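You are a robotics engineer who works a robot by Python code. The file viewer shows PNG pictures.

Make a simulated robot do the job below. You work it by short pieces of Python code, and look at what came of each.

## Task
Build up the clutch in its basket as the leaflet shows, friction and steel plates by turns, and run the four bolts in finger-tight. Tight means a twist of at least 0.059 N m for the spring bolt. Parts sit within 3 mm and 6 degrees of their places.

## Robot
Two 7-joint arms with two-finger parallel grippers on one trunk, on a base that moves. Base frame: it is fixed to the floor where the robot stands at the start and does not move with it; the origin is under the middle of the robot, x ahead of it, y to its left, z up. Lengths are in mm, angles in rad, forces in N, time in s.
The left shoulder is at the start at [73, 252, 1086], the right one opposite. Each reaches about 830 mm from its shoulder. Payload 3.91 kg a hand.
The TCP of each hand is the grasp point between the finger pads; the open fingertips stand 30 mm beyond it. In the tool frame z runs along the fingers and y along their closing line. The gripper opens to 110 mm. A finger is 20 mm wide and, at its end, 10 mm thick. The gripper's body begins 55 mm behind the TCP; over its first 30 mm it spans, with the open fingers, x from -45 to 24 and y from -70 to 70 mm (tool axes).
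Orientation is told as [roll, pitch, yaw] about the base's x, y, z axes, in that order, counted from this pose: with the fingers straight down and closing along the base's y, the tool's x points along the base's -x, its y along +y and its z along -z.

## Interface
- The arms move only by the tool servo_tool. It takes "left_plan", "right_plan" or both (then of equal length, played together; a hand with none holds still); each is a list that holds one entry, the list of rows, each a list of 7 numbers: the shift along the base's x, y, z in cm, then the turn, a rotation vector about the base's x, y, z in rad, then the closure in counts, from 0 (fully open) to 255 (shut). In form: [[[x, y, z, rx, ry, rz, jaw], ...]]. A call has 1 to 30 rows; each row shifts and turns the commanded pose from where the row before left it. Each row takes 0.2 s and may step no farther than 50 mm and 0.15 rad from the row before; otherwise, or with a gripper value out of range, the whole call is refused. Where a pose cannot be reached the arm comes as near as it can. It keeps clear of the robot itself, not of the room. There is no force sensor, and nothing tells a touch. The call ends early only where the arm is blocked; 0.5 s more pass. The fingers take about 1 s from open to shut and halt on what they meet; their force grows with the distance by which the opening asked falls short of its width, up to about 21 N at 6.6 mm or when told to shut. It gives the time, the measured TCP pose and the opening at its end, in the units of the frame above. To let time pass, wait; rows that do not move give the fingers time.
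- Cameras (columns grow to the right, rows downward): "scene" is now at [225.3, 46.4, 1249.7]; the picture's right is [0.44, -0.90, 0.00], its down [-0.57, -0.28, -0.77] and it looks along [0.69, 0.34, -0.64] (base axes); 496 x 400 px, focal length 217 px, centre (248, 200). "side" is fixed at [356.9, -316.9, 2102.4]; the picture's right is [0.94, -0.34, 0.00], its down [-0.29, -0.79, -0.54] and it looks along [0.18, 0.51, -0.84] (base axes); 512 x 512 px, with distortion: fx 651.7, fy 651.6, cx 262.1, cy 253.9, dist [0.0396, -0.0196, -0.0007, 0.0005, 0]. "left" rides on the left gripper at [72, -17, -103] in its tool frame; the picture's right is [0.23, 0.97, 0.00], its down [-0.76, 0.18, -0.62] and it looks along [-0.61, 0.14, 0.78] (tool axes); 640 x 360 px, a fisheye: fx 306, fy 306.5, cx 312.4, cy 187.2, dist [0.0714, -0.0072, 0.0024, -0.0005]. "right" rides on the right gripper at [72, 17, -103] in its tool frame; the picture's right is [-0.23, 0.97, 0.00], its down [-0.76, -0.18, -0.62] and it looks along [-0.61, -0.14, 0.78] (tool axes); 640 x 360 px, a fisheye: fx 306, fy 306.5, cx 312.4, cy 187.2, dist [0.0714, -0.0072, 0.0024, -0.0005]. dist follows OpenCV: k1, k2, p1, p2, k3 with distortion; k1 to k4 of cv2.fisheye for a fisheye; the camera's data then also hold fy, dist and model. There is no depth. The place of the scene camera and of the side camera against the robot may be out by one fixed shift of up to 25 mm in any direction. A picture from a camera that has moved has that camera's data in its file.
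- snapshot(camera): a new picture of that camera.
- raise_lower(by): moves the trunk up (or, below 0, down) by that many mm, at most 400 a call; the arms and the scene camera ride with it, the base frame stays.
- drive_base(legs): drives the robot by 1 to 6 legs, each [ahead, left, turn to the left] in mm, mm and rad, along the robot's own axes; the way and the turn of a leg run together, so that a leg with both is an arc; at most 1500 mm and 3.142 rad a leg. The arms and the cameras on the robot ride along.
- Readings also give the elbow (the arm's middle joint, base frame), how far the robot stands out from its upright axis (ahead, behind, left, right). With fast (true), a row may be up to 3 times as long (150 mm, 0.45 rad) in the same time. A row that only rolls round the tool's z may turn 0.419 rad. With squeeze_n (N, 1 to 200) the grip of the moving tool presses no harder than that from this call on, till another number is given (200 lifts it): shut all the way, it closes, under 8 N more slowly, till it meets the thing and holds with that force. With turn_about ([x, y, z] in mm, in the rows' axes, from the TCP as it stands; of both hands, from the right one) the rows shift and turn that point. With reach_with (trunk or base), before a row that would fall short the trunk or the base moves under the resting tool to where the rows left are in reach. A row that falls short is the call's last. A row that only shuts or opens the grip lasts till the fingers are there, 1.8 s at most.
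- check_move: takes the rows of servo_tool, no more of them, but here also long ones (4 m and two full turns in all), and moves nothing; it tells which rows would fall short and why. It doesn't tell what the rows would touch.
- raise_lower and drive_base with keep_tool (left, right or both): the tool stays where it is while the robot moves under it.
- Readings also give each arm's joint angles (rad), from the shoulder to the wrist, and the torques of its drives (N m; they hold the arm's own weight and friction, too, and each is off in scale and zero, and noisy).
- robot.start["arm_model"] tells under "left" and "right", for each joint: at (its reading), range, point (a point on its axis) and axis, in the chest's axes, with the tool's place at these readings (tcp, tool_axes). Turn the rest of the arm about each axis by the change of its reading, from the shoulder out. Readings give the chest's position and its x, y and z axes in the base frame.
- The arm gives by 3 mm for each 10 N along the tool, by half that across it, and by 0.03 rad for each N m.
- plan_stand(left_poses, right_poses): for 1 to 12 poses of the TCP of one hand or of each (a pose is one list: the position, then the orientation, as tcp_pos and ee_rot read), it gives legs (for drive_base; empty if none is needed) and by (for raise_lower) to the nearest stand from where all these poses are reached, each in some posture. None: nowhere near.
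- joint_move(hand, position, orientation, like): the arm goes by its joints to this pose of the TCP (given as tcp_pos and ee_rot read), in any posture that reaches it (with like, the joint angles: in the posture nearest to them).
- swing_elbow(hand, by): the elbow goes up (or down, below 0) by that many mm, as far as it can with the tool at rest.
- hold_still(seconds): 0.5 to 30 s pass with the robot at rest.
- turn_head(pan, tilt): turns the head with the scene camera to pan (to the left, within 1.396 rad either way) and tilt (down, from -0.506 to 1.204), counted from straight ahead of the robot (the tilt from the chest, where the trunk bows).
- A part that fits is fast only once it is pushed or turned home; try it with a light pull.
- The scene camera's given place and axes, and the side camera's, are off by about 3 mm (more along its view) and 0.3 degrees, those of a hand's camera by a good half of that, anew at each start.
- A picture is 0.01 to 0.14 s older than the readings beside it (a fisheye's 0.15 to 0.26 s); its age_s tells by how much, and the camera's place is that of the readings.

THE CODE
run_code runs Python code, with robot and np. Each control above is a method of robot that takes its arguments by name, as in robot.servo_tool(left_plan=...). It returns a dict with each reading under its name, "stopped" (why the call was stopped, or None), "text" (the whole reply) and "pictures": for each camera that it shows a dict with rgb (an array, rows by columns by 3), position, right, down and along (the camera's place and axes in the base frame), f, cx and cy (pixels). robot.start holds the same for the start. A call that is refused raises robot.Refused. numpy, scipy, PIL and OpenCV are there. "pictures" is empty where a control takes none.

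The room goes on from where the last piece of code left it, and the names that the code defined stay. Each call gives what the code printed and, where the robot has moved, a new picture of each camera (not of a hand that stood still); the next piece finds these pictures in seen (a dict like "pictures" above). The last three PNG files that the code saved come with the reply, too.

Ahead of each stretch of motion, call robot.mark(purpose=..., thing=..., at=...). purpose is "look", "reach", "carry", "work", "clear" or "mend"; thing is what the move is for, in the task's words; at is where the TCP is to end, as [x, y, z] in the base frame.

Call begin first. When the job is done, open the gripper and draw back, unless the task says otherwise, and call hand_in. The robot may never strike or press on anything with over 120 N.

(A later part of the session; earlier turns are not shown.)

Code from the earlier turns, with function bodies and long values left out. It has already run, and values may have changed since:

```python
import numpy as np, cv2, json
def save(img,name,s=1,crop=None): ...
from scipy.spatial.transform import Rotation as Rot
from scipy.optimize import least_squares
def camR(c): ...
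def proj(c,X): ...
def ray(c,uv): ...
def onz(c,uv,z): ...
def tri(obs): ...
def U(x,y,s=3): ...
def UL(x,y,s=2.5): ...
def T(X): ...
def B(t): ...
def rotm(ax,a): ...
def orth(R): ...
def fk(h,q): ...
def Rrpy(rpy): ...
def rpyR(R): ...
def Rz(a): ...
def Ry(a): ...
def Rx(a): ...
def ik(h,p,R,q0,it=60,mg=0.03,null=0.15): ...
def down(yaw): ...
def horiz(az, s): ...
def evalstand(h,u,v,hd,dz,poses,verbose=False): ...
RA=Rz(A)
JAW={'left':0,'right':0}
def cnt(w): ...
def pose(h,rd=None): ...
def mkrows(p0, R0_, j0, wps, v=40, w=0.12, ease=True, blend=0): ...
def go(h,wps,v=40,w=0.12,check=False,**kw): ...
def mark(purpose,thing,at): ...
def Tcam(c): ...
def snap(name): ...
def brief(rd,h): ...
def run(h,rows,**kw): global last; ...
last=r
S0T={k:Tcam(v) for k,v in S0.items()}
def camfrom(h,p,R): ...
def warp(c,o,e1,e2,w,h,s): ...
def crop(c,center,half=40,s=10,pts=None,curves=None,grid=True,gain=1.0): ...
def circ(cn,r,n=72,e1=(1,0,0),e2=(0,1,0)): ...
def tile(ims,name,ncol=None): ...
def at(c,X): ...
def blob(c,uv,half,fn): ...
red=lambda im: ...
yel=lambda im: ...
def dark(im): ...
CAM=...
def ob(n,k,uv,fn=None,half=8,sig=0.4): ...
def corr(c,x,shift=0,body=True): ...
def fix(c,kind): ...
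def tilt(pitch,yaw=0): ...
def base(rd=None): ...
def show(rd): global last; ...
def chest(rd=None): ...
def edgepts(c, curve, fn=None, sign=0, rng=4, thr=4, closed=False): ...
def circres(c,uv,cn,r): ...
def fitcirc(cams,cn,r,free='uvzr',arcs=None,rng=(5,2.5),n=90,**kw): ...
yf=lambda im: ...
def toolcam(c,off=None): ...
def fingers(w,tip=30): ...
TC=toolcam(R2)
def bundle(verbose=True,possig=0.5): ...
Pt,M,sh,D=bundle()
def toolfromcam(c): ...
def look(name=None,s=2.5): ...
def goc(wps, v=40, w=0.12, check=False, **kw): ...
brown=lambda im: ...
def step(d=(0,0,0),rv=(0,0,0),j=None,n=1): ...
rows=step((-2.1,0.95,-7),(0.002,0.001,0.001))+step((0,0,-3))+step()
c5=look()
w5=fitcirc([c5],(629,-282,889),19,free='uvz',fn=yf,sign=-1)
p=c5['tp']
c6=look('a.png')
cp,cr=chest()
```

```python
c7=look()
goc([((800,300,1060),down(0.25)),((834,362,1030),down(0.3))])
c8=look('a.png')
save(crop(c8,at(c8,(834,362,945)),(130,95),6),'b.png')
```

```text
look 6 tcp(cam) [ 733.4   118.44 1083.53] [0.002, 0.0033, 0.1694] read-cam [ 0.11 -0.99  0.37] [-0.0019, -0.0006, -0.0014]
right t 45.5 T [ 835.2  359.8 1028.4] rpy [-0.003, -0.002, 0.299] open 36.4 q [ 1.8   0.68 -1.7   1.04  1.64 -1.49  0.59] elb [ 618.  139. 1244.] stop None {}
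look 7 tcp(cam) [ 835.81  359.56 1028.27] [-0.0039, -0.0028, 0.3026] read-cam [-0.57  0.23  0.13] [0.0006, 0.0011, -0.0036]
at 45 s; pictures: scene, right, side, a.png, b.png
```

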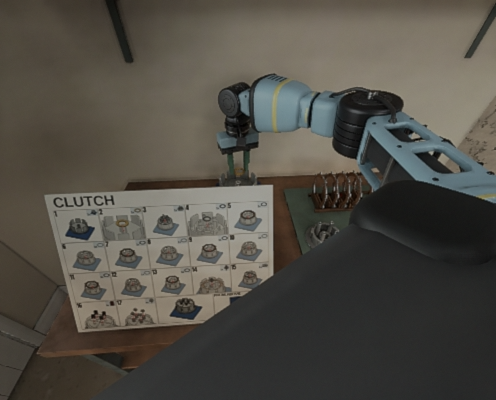

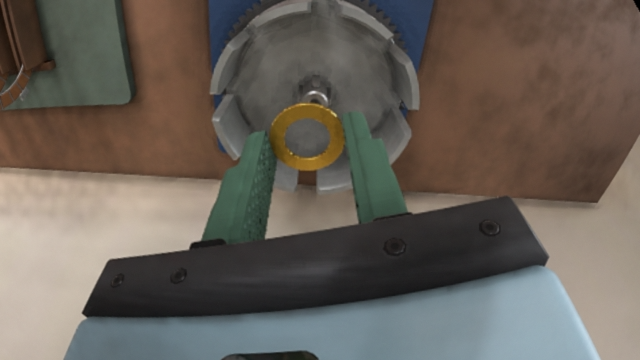

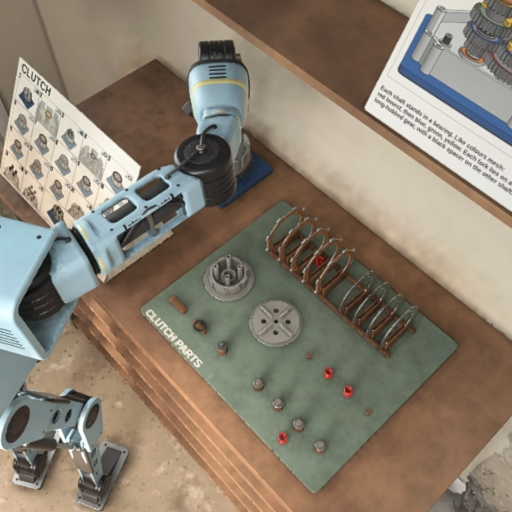

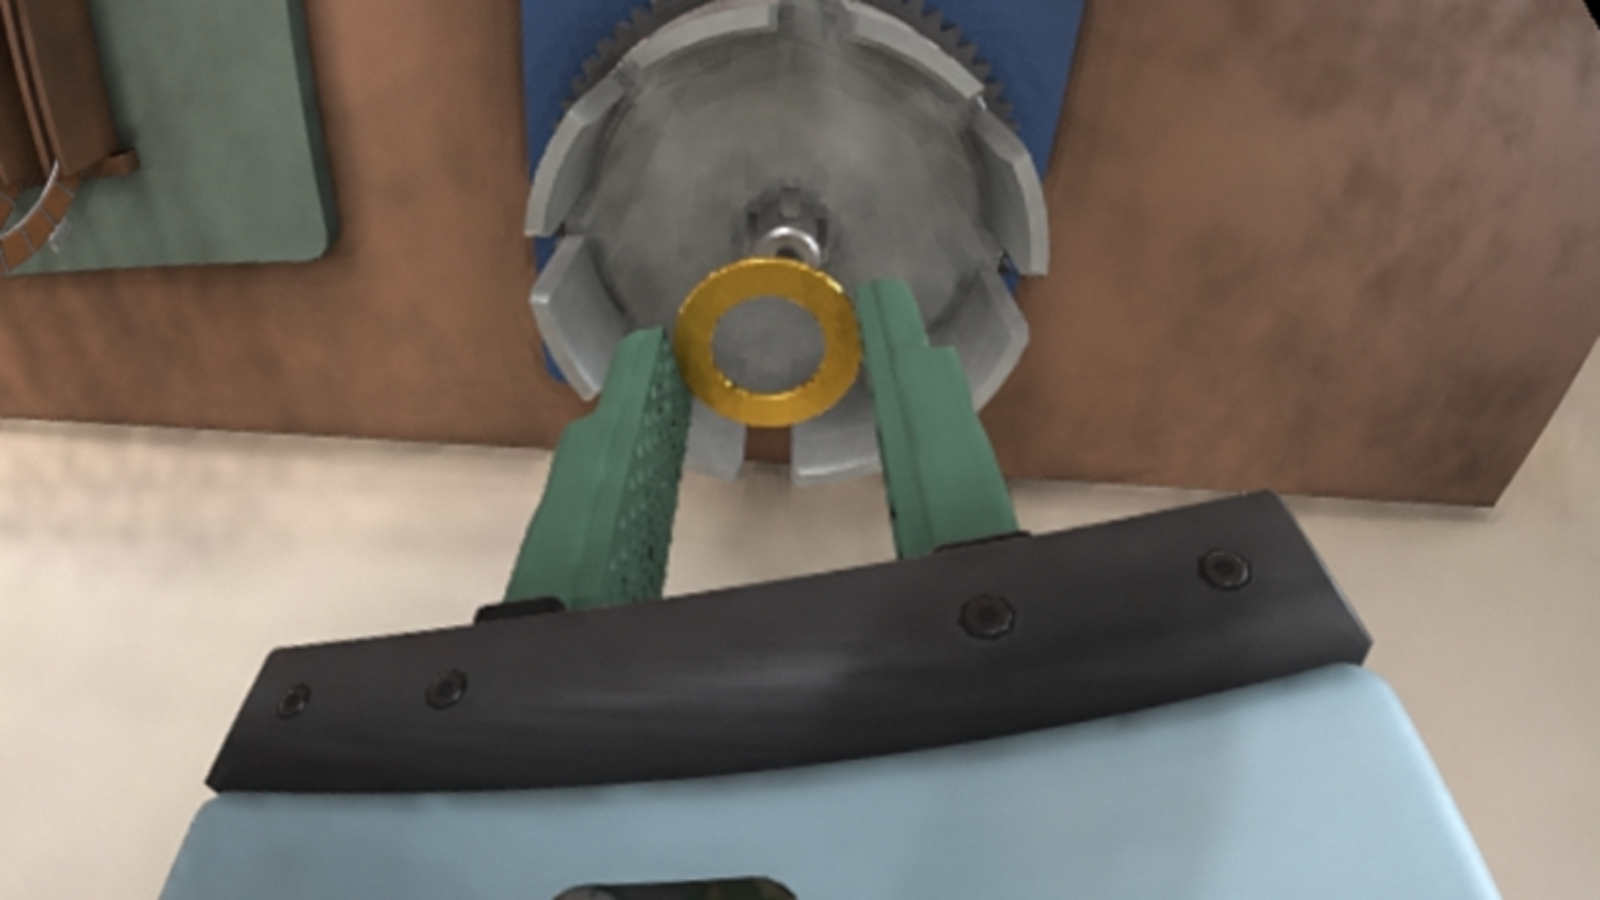

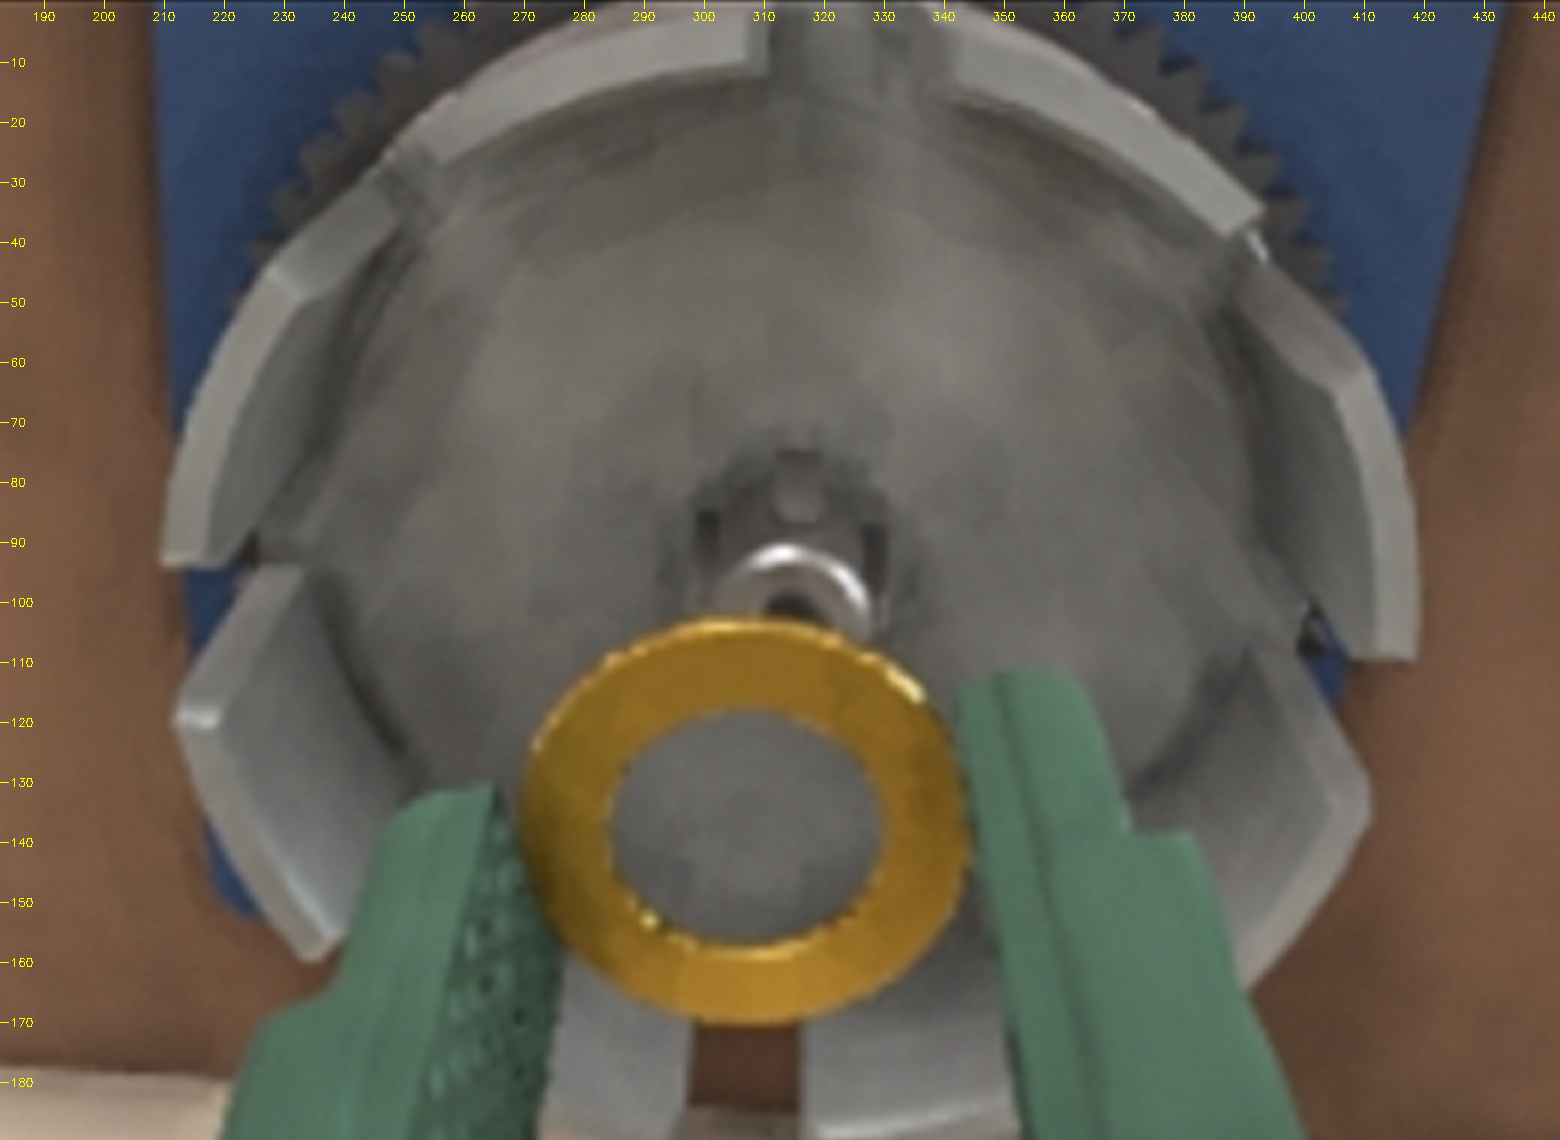

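```python
TCf=corr(TC,M['right'])
def handmask(w,extra=None):
    m=np.zeros((360,640),np.uint8)
    cv2.fillPoly(m,[np.array([(0,360),(60,360),(78,315),(100,255),(160,247),(300,231),(440,206),(512,192),(550,215),(552,262),(600,360)],np.int32)],1)
    for s in(1,-1):
        y=s*w/2
        for zs,th in (((30.5,9),10),((11,-58),21)):
            pts=np.array([[x,y+s*t,z] for x in(-10.5,10.5) for t in(0,th) for z in zs],float)
            cv2.fillConvexPoly(m,cv2.convexHull(proj(TCf,pts).astype(np.int32)),1)
    for e in extra or []: cv2.fillConvexPoly(m,cv2.convexHull(np.array(e).astype(np.int32)),1)
    return cv2.dilate(m,np.ones((5,5),np.uint8))
def seg(a,b,n=6,m=0.15): t=np.linspace(m,1-m,n)[:,None]; return np.array(a,float)*(1-t)+np.array(b,float)*t
def arc(cn,r,a0,a1,n=8): a=np.linspace(a0,a1,n); return np.array(cn,float)+r*np.c_[np.cos(a),np.sin(a),0*a]
def shiftcam(c,d):
    c=dict(c); c['position']=c['position']+d[:3]; Rr=Rot.from_rotvec(d[3:]*1e-3).as_matrix()
    for k in('right','down','along'): c[k]=Rr@c[k]
    return c
def fitmodel(model,x0,free,cams,rngs=(4,2.5,1.5),nuis=None,thr=3,prior=None,verbose=True,fs=0.4):
    x=dict(x0); nc=len(cams); d=np.zeros((nc,6)); nn=6*nc if nuis else 0
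    for g in rngs:
        E=[]
        for j,c in enumerate(cams):
            cj=shiftcam(c,d[j]); mk=c.get('mask'); e=[]
            for i,cv in enumerate(model(x,cj)):
                if cv is None: continue
                kw={}
                if isinstance(cv,tuple): cv,kw=cv
                uv,idx=edgepts(cj,cv,rng=g,**{'thr':thr,**kw})
                if len(uv) and mk is not None:
                    k=mk[np.clip(uv[:,1].round().astype(int),0,mk.shape[0]-1),np.clip(uv[:,0].round().astype(int),0,mk.shape[1]-1)]==0; uv,idx=uv[k],idx[k]
                if len(uv):
                    q=proj(cj,cv); t=np.gradient(q,axis=0)[idx]; t/=np.linalg.norm(t,axis=1)[:,None]; e.append((i,idx,uv,np.c_[t[:,1],-t[:,0]]))
            E.append(e)
        def f(y):
            z=dict(x); z.update(zip(free,y)); dd=y[len(free):].reshape(-1,6) if nuis else d; r=[]
            cvs=[(cv[0] if isinstance(cv,tuple) else cv) for cv in model(z,None)]
            for j,c in enumerate(cams):
                if not E[j]: continue
                X=np.vstack([cvs[i][idx] for i,idx,uv,n in E[j]]); q=proj(shiftcam(c,dd[j]),X)
                r.append(((q-np.vstack([e[2] for e in E[j]]))*np.vstack([e[3] for e in E[j]])).sum(1))
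            r=np.concatenate(r); f.r=r
            r=np.sign(r)*np.sqrt(np.log1p((r/fs)**2))
            pr=[(dd/[nuis,nuis,nuis,2,2,2]).ravel()*1.5] if nuis else []
            if prior: pr.append(np.array([(z[k]-m)/s for k,(m,s) in prior.items()]))
            return np.concatenate([r]+pr)
        s=least_squares(f,np.r_[[x[k] for k in free],d.ravel()[:nn]],x_scale='jac'); f(s.x)
        x.update(zip(free,s.x))
        if nuis: d=s.x[len(free):].reshape(-1,6)
    sd=np.sqrt(np.diag(np.linalg.pinv(s.jac.T@s.jac)))*1.5
    if verbose: print({k:(round(float(x[k]),3 if abs(x[k])<4 else 2),round(float(sd[i]),3)) for i,k in enumerate(free)},'n',len(f.r),'mad',np.median(np.abs(f.r)).round(2), d[:,:3].round(1).tolist() if nuis else '')
    x['_d']=d; x['_mad']=np.median(np.abs(f.r)); x['_n']=len(f.r)
    return x
def curves(model,x,c=None): return [(cv[0] if isinstance(cv,tuple) else cv) for cv in model(x,c) if cv is not None]
def basket(x,c):
    cn=np.array([x['u'],x['v'],x['z']]); out=[]
    for k in range(8):
        a=x['a']+k*np.pi/4
        hi=np.arcsin(x['sw']/2/x['ri']); ho=np.arcsin(x['so']/2/x['ro'])
        out.append(arc(cn,x['ri'],a+hi+0.04,a+np.pi/4-hi-0.04)); out.append(arc(cn,x['ro'],a+ho+0.04,a+np.pi/4-ho-0.04))
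        for s in(1,-1):
            out.append(seg(arc(cn,x['ri'],a+s*hi,0,1)[0],arc(cn,x['ro'],a+s*ho,0,1)[0],4,0.25))
    return out
def one(cv,col=(0,255,255)): return cv
for cc in (c6,c7,c8): cc['mask']=handmask(36.4,[proj(TCf,circ((0,0,29.5),20))])
print(tri([(c6,U(1540,403,2.5)),(c7,(542.5,172)),(c8,(313.5,103))]))
for z in (960,965,970): print(onz(c8,[(210,93.5),(217.5,94),(418.5,109),(412,109),(317,190),(297,188),(306,2),(343,6)],z)[:,:2].round(1).tolist())
tile([crop(c6,(590,150),(55,65),7),crop(c7,(535,160),(65,65),7)],'a.png')
```

```text
(array([834.45, 362.97, 956.58]), [array([0.5, 1.2]), array([-0.7, -1.1]), array([ 0.6, -0.5])])
[[830.0, 299.9], [830.2, 304.6], [831.0, 427.5], [831.5, 423.3], [899.8, 369.8], [899.0, 355.4], [775.7, 354.5], [776.2, 373.8]]
[[827.9, 301.6], [828.2, 306.1], [828.9, 425.4], [829.4, 421.3], [895.7, 369.5], [894.9, 355.4], [775.3, 354.6], [775.8, 373.3]]
[[825.9, 303.2], [826.1, 307.7], [826.9, 423.4], [827.3, 419.4], [891.7, 369.1], [890.9, 355.5], [774.8, 354.7], [775.3, 372.8]]
at 45 s; pictures: a.png
```

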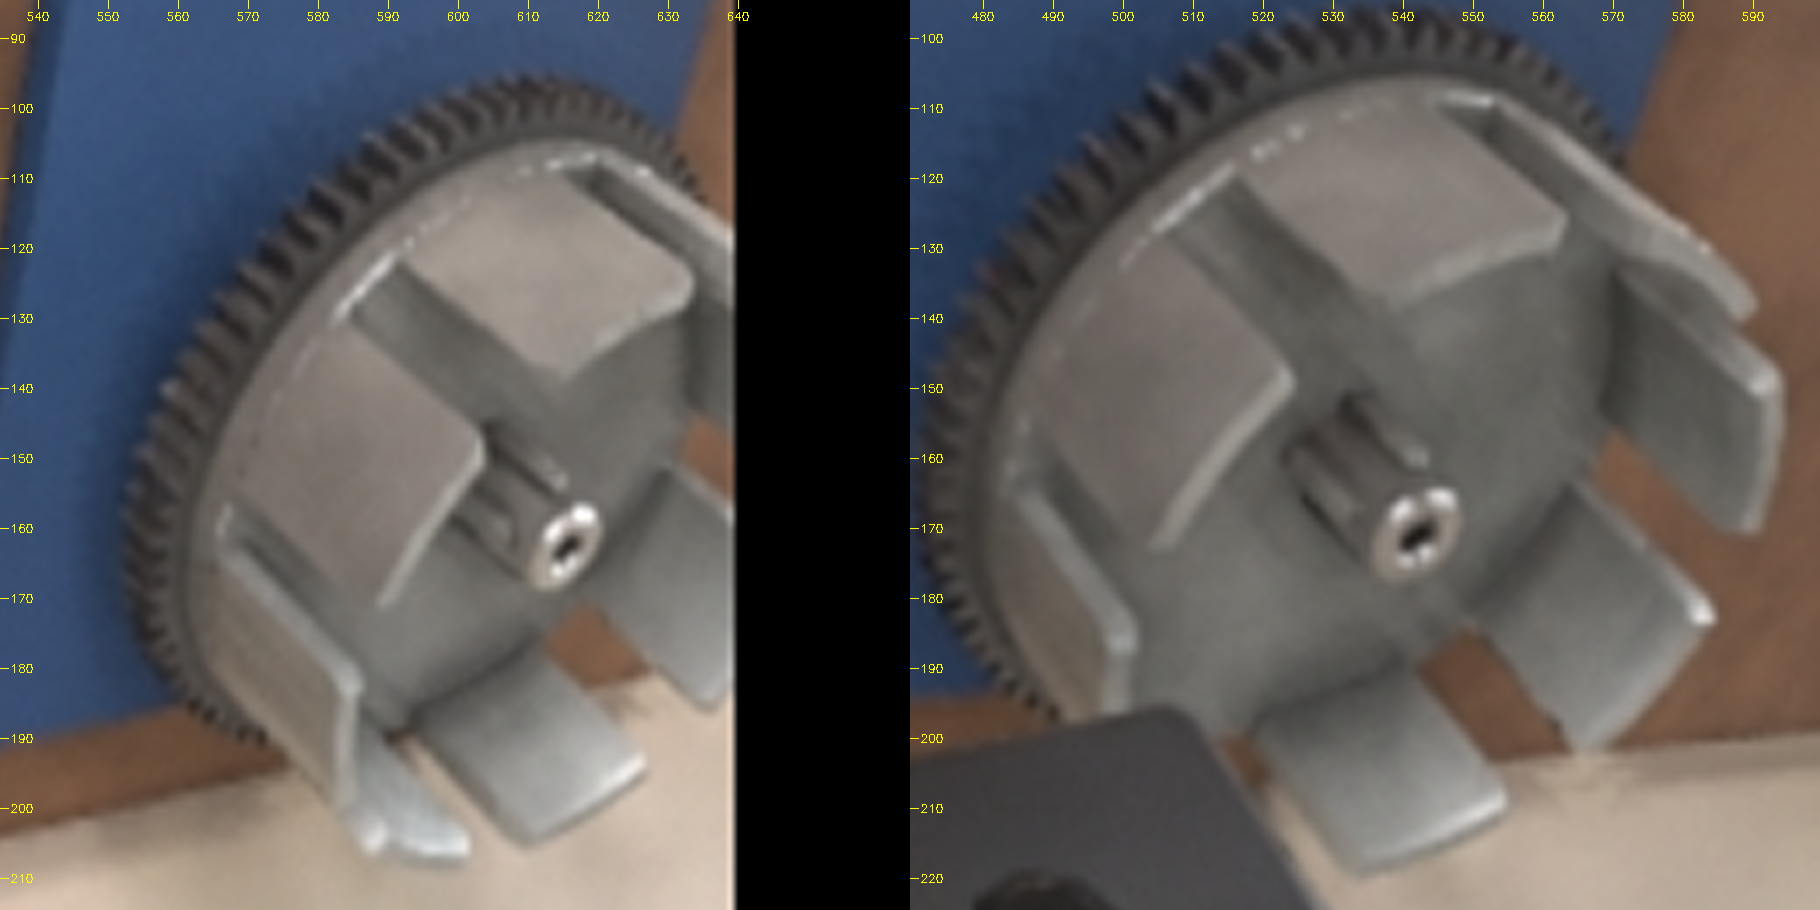

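```python
x0=dict(u=835.5,v=363.5,z=968,ri=57,ro=61.3,a=-0.005,sw=17,so=17)
xb=fitmodel(basket,x0,['u','v','ri','ro','a','sw','so'],[c8],thr=2)
xb=fitmodel(basket,xb,['u','v','z','ri','ro','a','sw','so'],[c6,c7,c8],nuis=1.2,thr=2,rngs=(3,2,1.5))
def ovl(c,model,x,j=None,center=None,half=(110,95),s=6,extra=[],gain=1):
    cj=shiftcam(c,x['_d'][j]) if j is not None else c
    cv=curves(model,x,cj)+extra
    cen=center if center is not None else proj(cj,np.vstack(cv)).mean(0)
    im=crop(cj,cen,half,s,gain=gain); hx,hy=(half,half) if np.isscalar(half) else half; o=np.array([int(round(cen[0]))-hx,int(round(cen[1]))-hy])
    for i,k in enumerate(cv):
        q=(proj(cj,k)-o)*s+(s-1)/2; cv2.polylines(im,[np.round(q*16).astype(np.int32)],False,(0,255,255) if i<len(cv)-len(extra) else (255,0,255),1,cv2.LINE_AA,4)
    return im
ex=[circ((xb['u'],xb['v'],928),xb['ro']),circ((xb['u'],xb['v'],956),8),circ((xb['u'],xb['v'],956),3.5),circ((xb['u'],xb['v'],928),10.5)]
tile([ovl(c8,basket,xb,2,extra=ex,s=7)],'a.png')
tile([ovl(c6,basket,xb,0,half=(55,65),s=7,extra=ex),ovl(c7,basket,xb,1,half=(65,65),s=7,extra=ex)],'b.png')
```

```text
{'u': (835.97, 0.069), 'v': (363.04, 0.055), 'ri': (57.43, 0.069), 'ro': (61.71, 0.065), 'a': (-0.012, 0.002), 'sw': (17.51, 0.472), 'so': (17.4, 0.506)} n 127 mad 0.16 
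{'u': (836.69, 1.103), 'v': (363.68, 1.182), 'z': (967.05, 1.253), 'ri': (58.32, 0.321), 'ro': (62.67, 0.346), 'a': (-0.013, 0.002), 'sw': (17.79, 0.412), 'so': (17.83, 0.43)} n 340 mad 0.14 [[-0.5, -0.0, -0.7], [0.8, -0.3, -0.9], [-0.4, 0.4, 1.6]]
at 45 s; pictures: a.png, b.png
```

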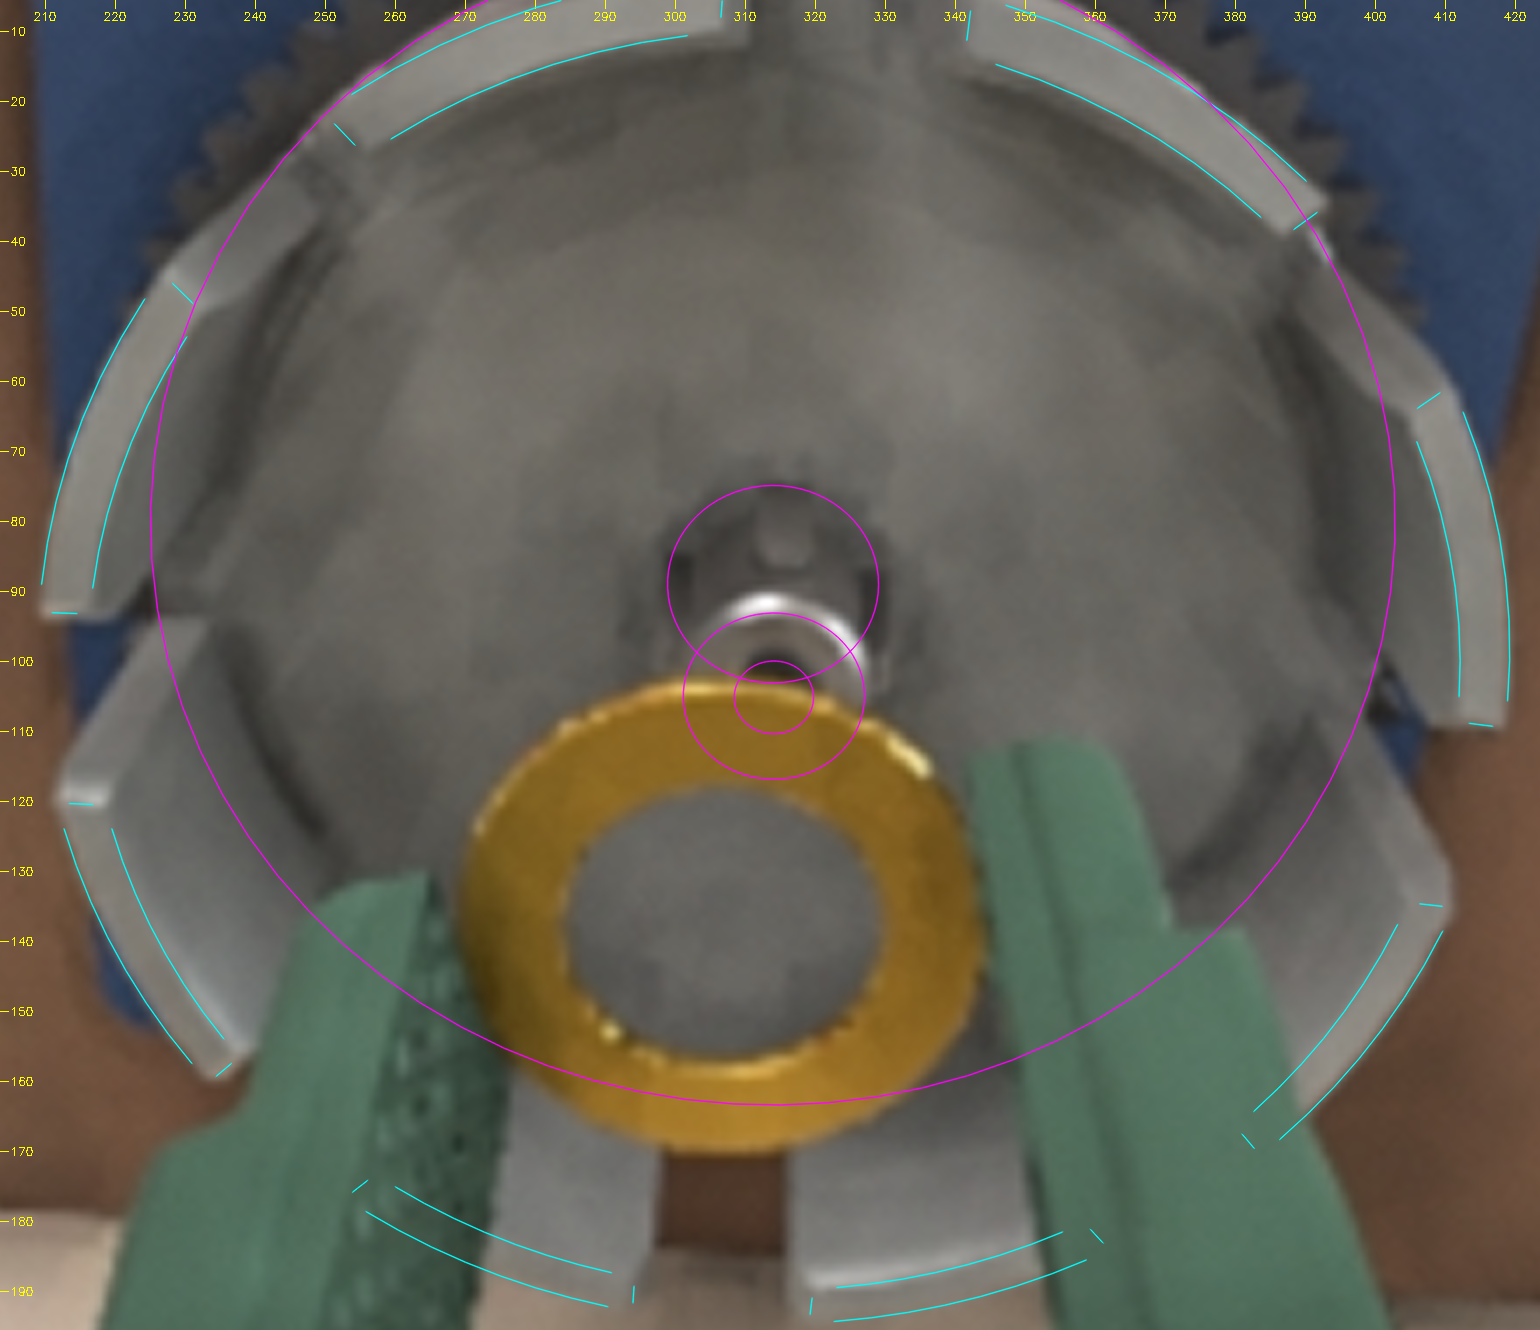

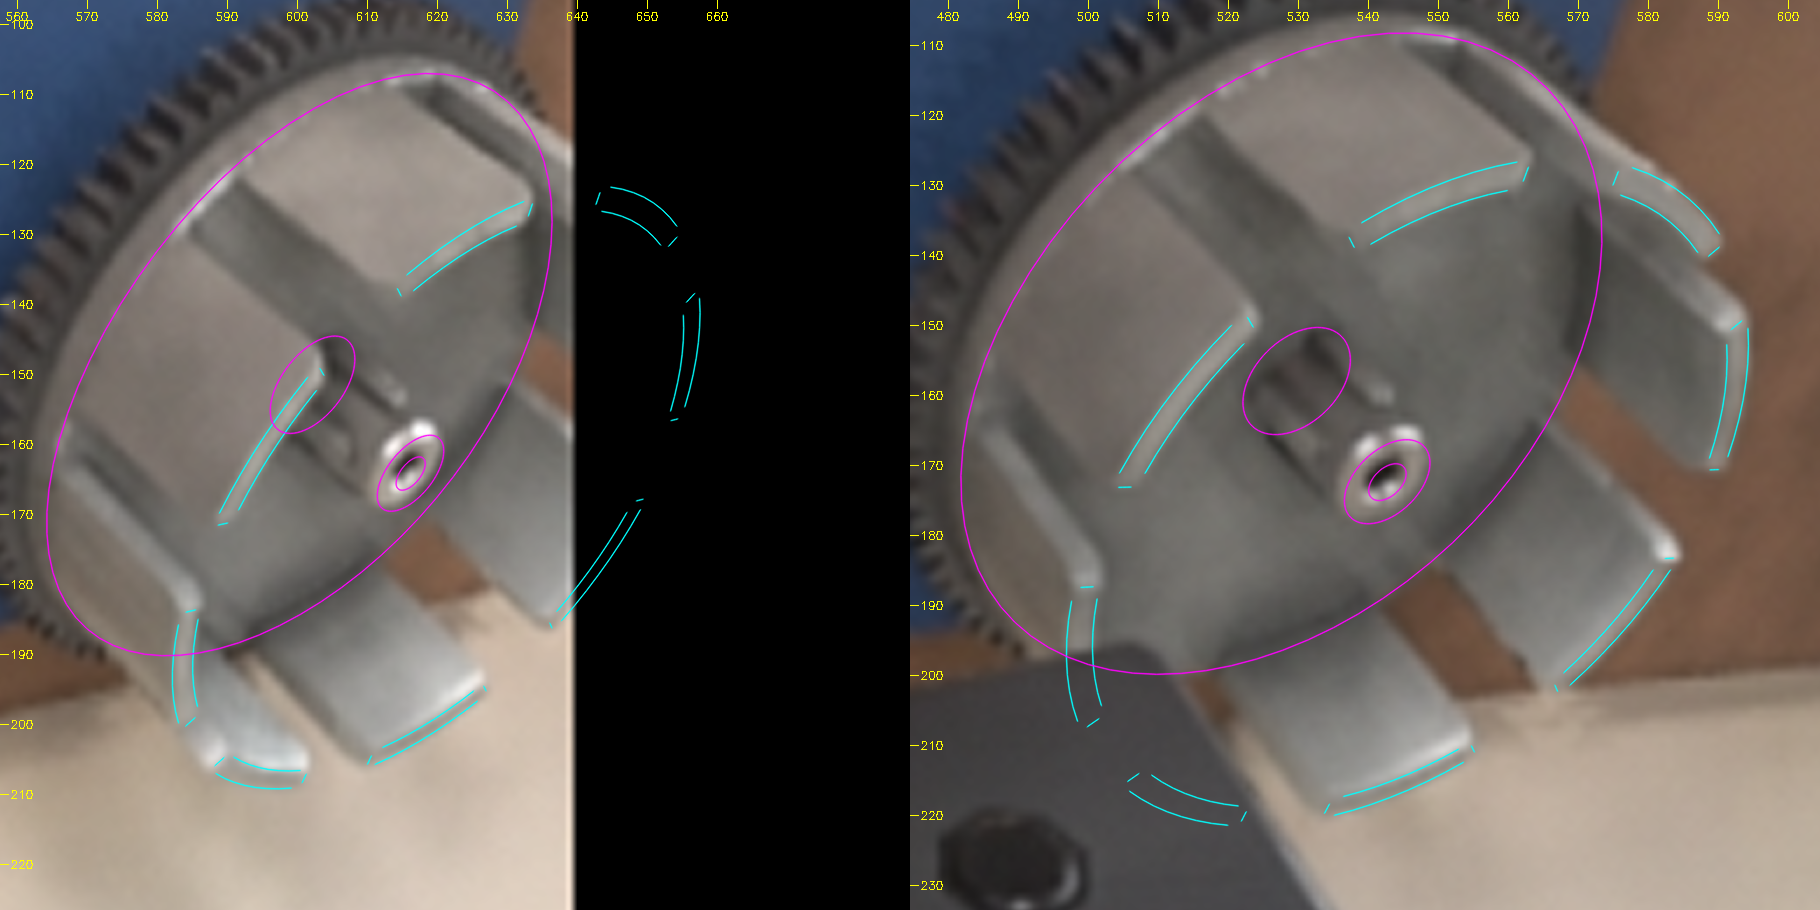

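```python
BK={k:xb[k] for k in ('u','v','z','ri','ro','a','sw','so')}
def findbasket(c,x0=None,rngs=(6,3,1.5),free=('u','v','z'),thr=2):
    return fitmodel(basket,x0 or BK,list(free),[c],thr=thr,rngs=rngs)
WM=[proj(TCf,circ((0,0,29.5),20))]
x8=findbasket(c8)
Wt=np.array([0.27,-0.02,29.2])
R=down(0.3); tg=np.array([x8['u'],x8['v'],x8['z']-13+5])-R@Wt
goc([(tg,R)],v=20)
c9=look(); c9['mask']=handmask(36.4,WM); x9=findbasket(c9)
wp=c9['tp']+c9['tR']@Wt; print('washer - shaft',wp-[x9['u'],x9['v'],x9['z']-13])
ex=[circ((x9['u'],x9['v'],x9['z']-13),8.3),circ((x9['u'],x9['v'],x9['z']-13),3.5)]
tile([ovl(c9,basket,x9,extra=ex,half=(150,110),s=5)],'a.png')
```

```text
{'u': (837.14, 0.061), 'v': (363.13, 0.052), 'z': (965.46, 0.144)} n 127 mad 0.16 
right t 46.7 T [836.  365.7 988.6] rpy [-0.0, 0.006, 0.301] open 36.4 q [ 1.73  0.65 -1.69  0.99  1.62 -1.43  0.57] elb [ 621.  154. 1225.] stop None {}
look 8 tcp(cam) [835.01 364.94 988.3 ] [0.0005, 0.0055, 0.3033] read-cam [1.03 0.71 0.3 ] [-0.0006, 0.0003, -0.0023]
{'u': (835.34, 0.046), 'v': (362.67, 0.045), 'z': (968.42, 0.116)} n 104 mad 0.18 
washer - shaft [-0.74  2.13  3.67]
at 47 s; pictures: scene, right, side, a.png
```

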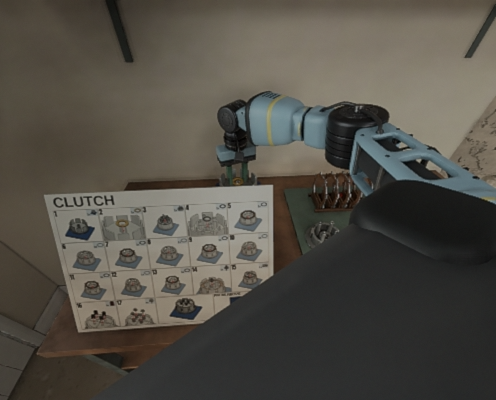

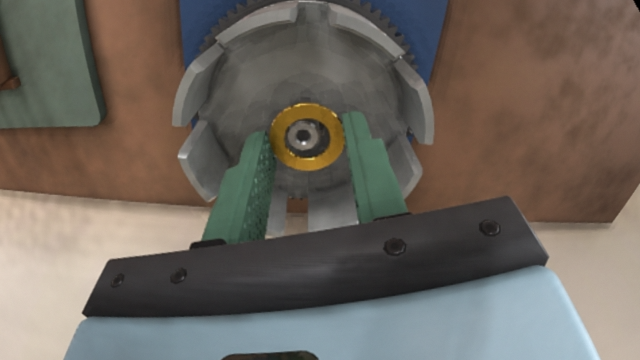

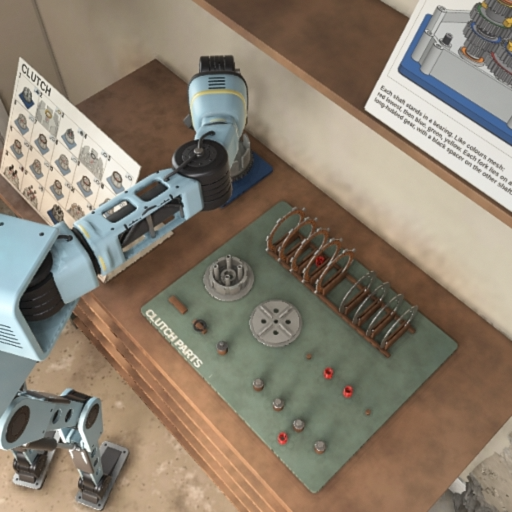

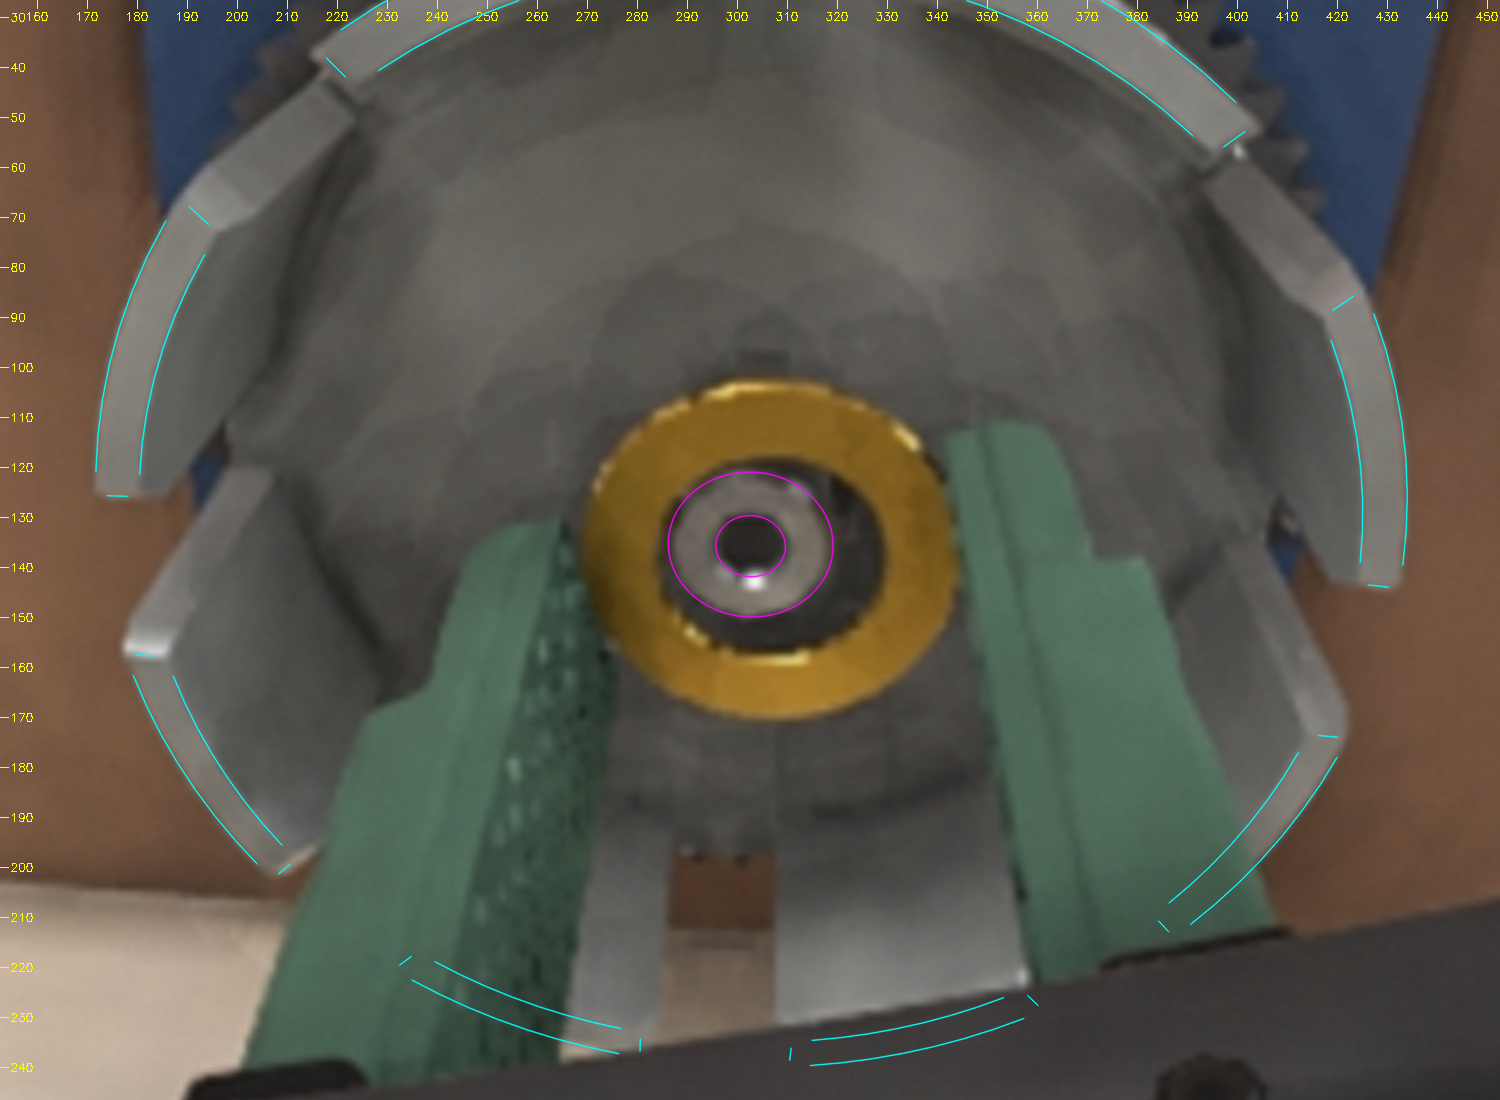

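```python
run('right',step((0.74,-2.13,-2.5),(0,-0.003,0))+step((0,0,-4)))
def wcheck():
    c=look(); c['mask']=handmask(36.4,WM); x=findbasket(c)
    w=fitcirc([corr(toolcam(c),M['right'])],Wt,19,free='uvz',fn=yf,sign=-1)
    wp=c['tp']+c['tR']@w[:3]; print('washer - shaft',wp-[x['u'],x['v'],x['z']-13])
    ex=[circ((x['u'],x['v'],x['z']-13),8.3),circ((x['u'],x['v'],x['z']-13),3.5)]
    tile([ovl(c,basket,x,extra=ex,half=(150,110),s=5,center=(305,125))],'a.png'); return c,x
c10,x10=wcheck()
```

```text
right t 47.3 T [836.8 362.5 982.3] rpy [0.0, 0.006, 0.303] open 36.4 q [ 1.71  0.65 -1.68  0.98  1.61 -1.42  0.56] elb [ 619.  149. 1218.] stop None {}
look 9 tcp(cam) [836.34 363.31 979.49] [0.001, 0.0041, 0.3033] read-cam [ 0.5  -0.84  2.81] [-0.0015, 0.0015, -0.0003]
{'u': (835.08, 0.044), 'v': (364.1, 0.04), 'z': (963.96, 0.1)} n 105 mad 0.11 
circle [-0.29 -0.17 30.02 19.  ] n [91] mad 0.22
washer - shaft [ 1.46 -0.87 -1.49]
at 47 s; pictures: scene, right, side, a.png
```

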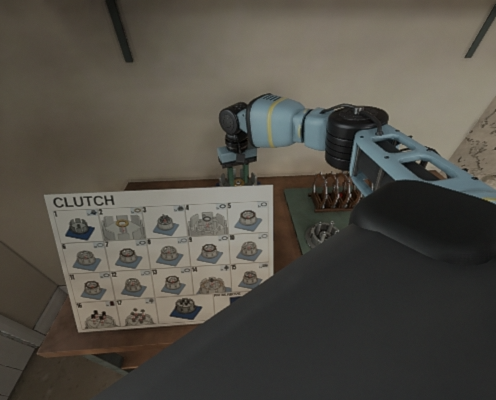

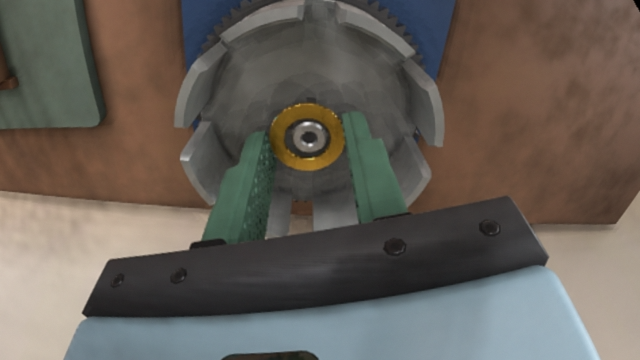

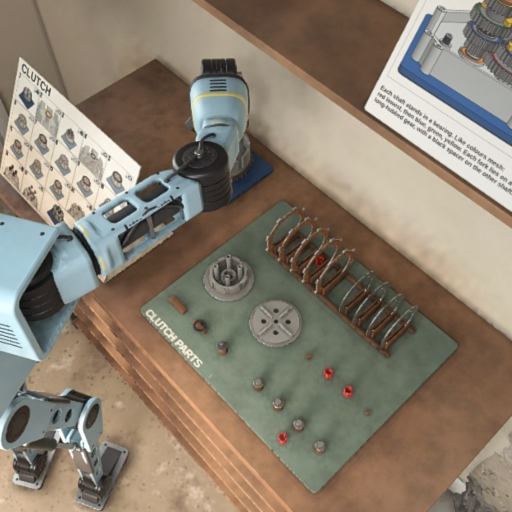

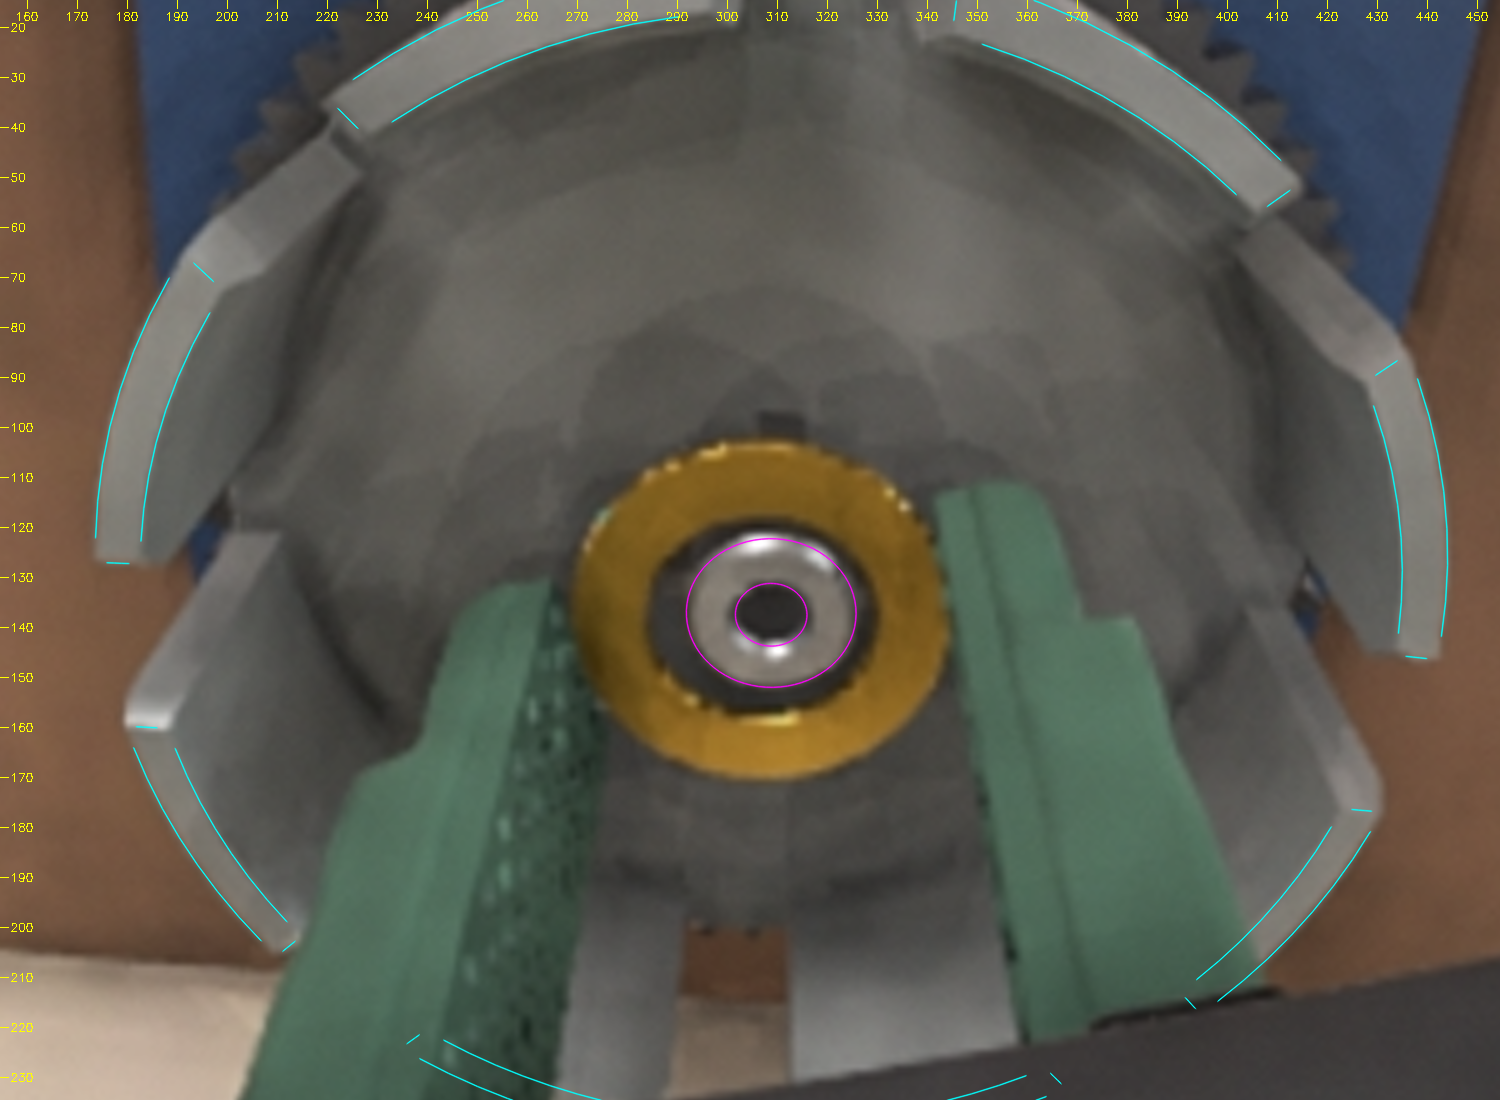

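```python
run('right',step((-1.1,0.7,-2))+step((0,0,-3))+step((0,0,-4)))
c11,x11=wcheck(); print(last['right_joint torques'])
```

```text
right t 48.2 T [835.5 363.1 973. ] rpy [-0.0, 0.006, 0.301] open 36.4 q [ 1.7   0.65 -1.68  0.98  1.61 -1.4   0.57] elb [ 619.  152. 1214.] stop None {}
look 10 tcp(cam) [835.77 362.85 971.64] [0.0003, 0.0036, 0.3043] read-cam [-0.3   0.22  1.36] [-0.001, 0.0022, -0.0033]
{'u': (836.92, 0.041), 'v': (363.03, 0.038), 'z': (965.19, 0.086)} n 110 mad 0.1 
circle [-0.49 -0.24 30.41 19.  ] n [91] mad 0.11
washer - shaft [ -0.72  -0.28 -10.97]
[20.39, 0.02, 7.7, -0.4, 0.15, -0.29, 0.01]
at 48 s; pictures: scene, right, side, a.png
```

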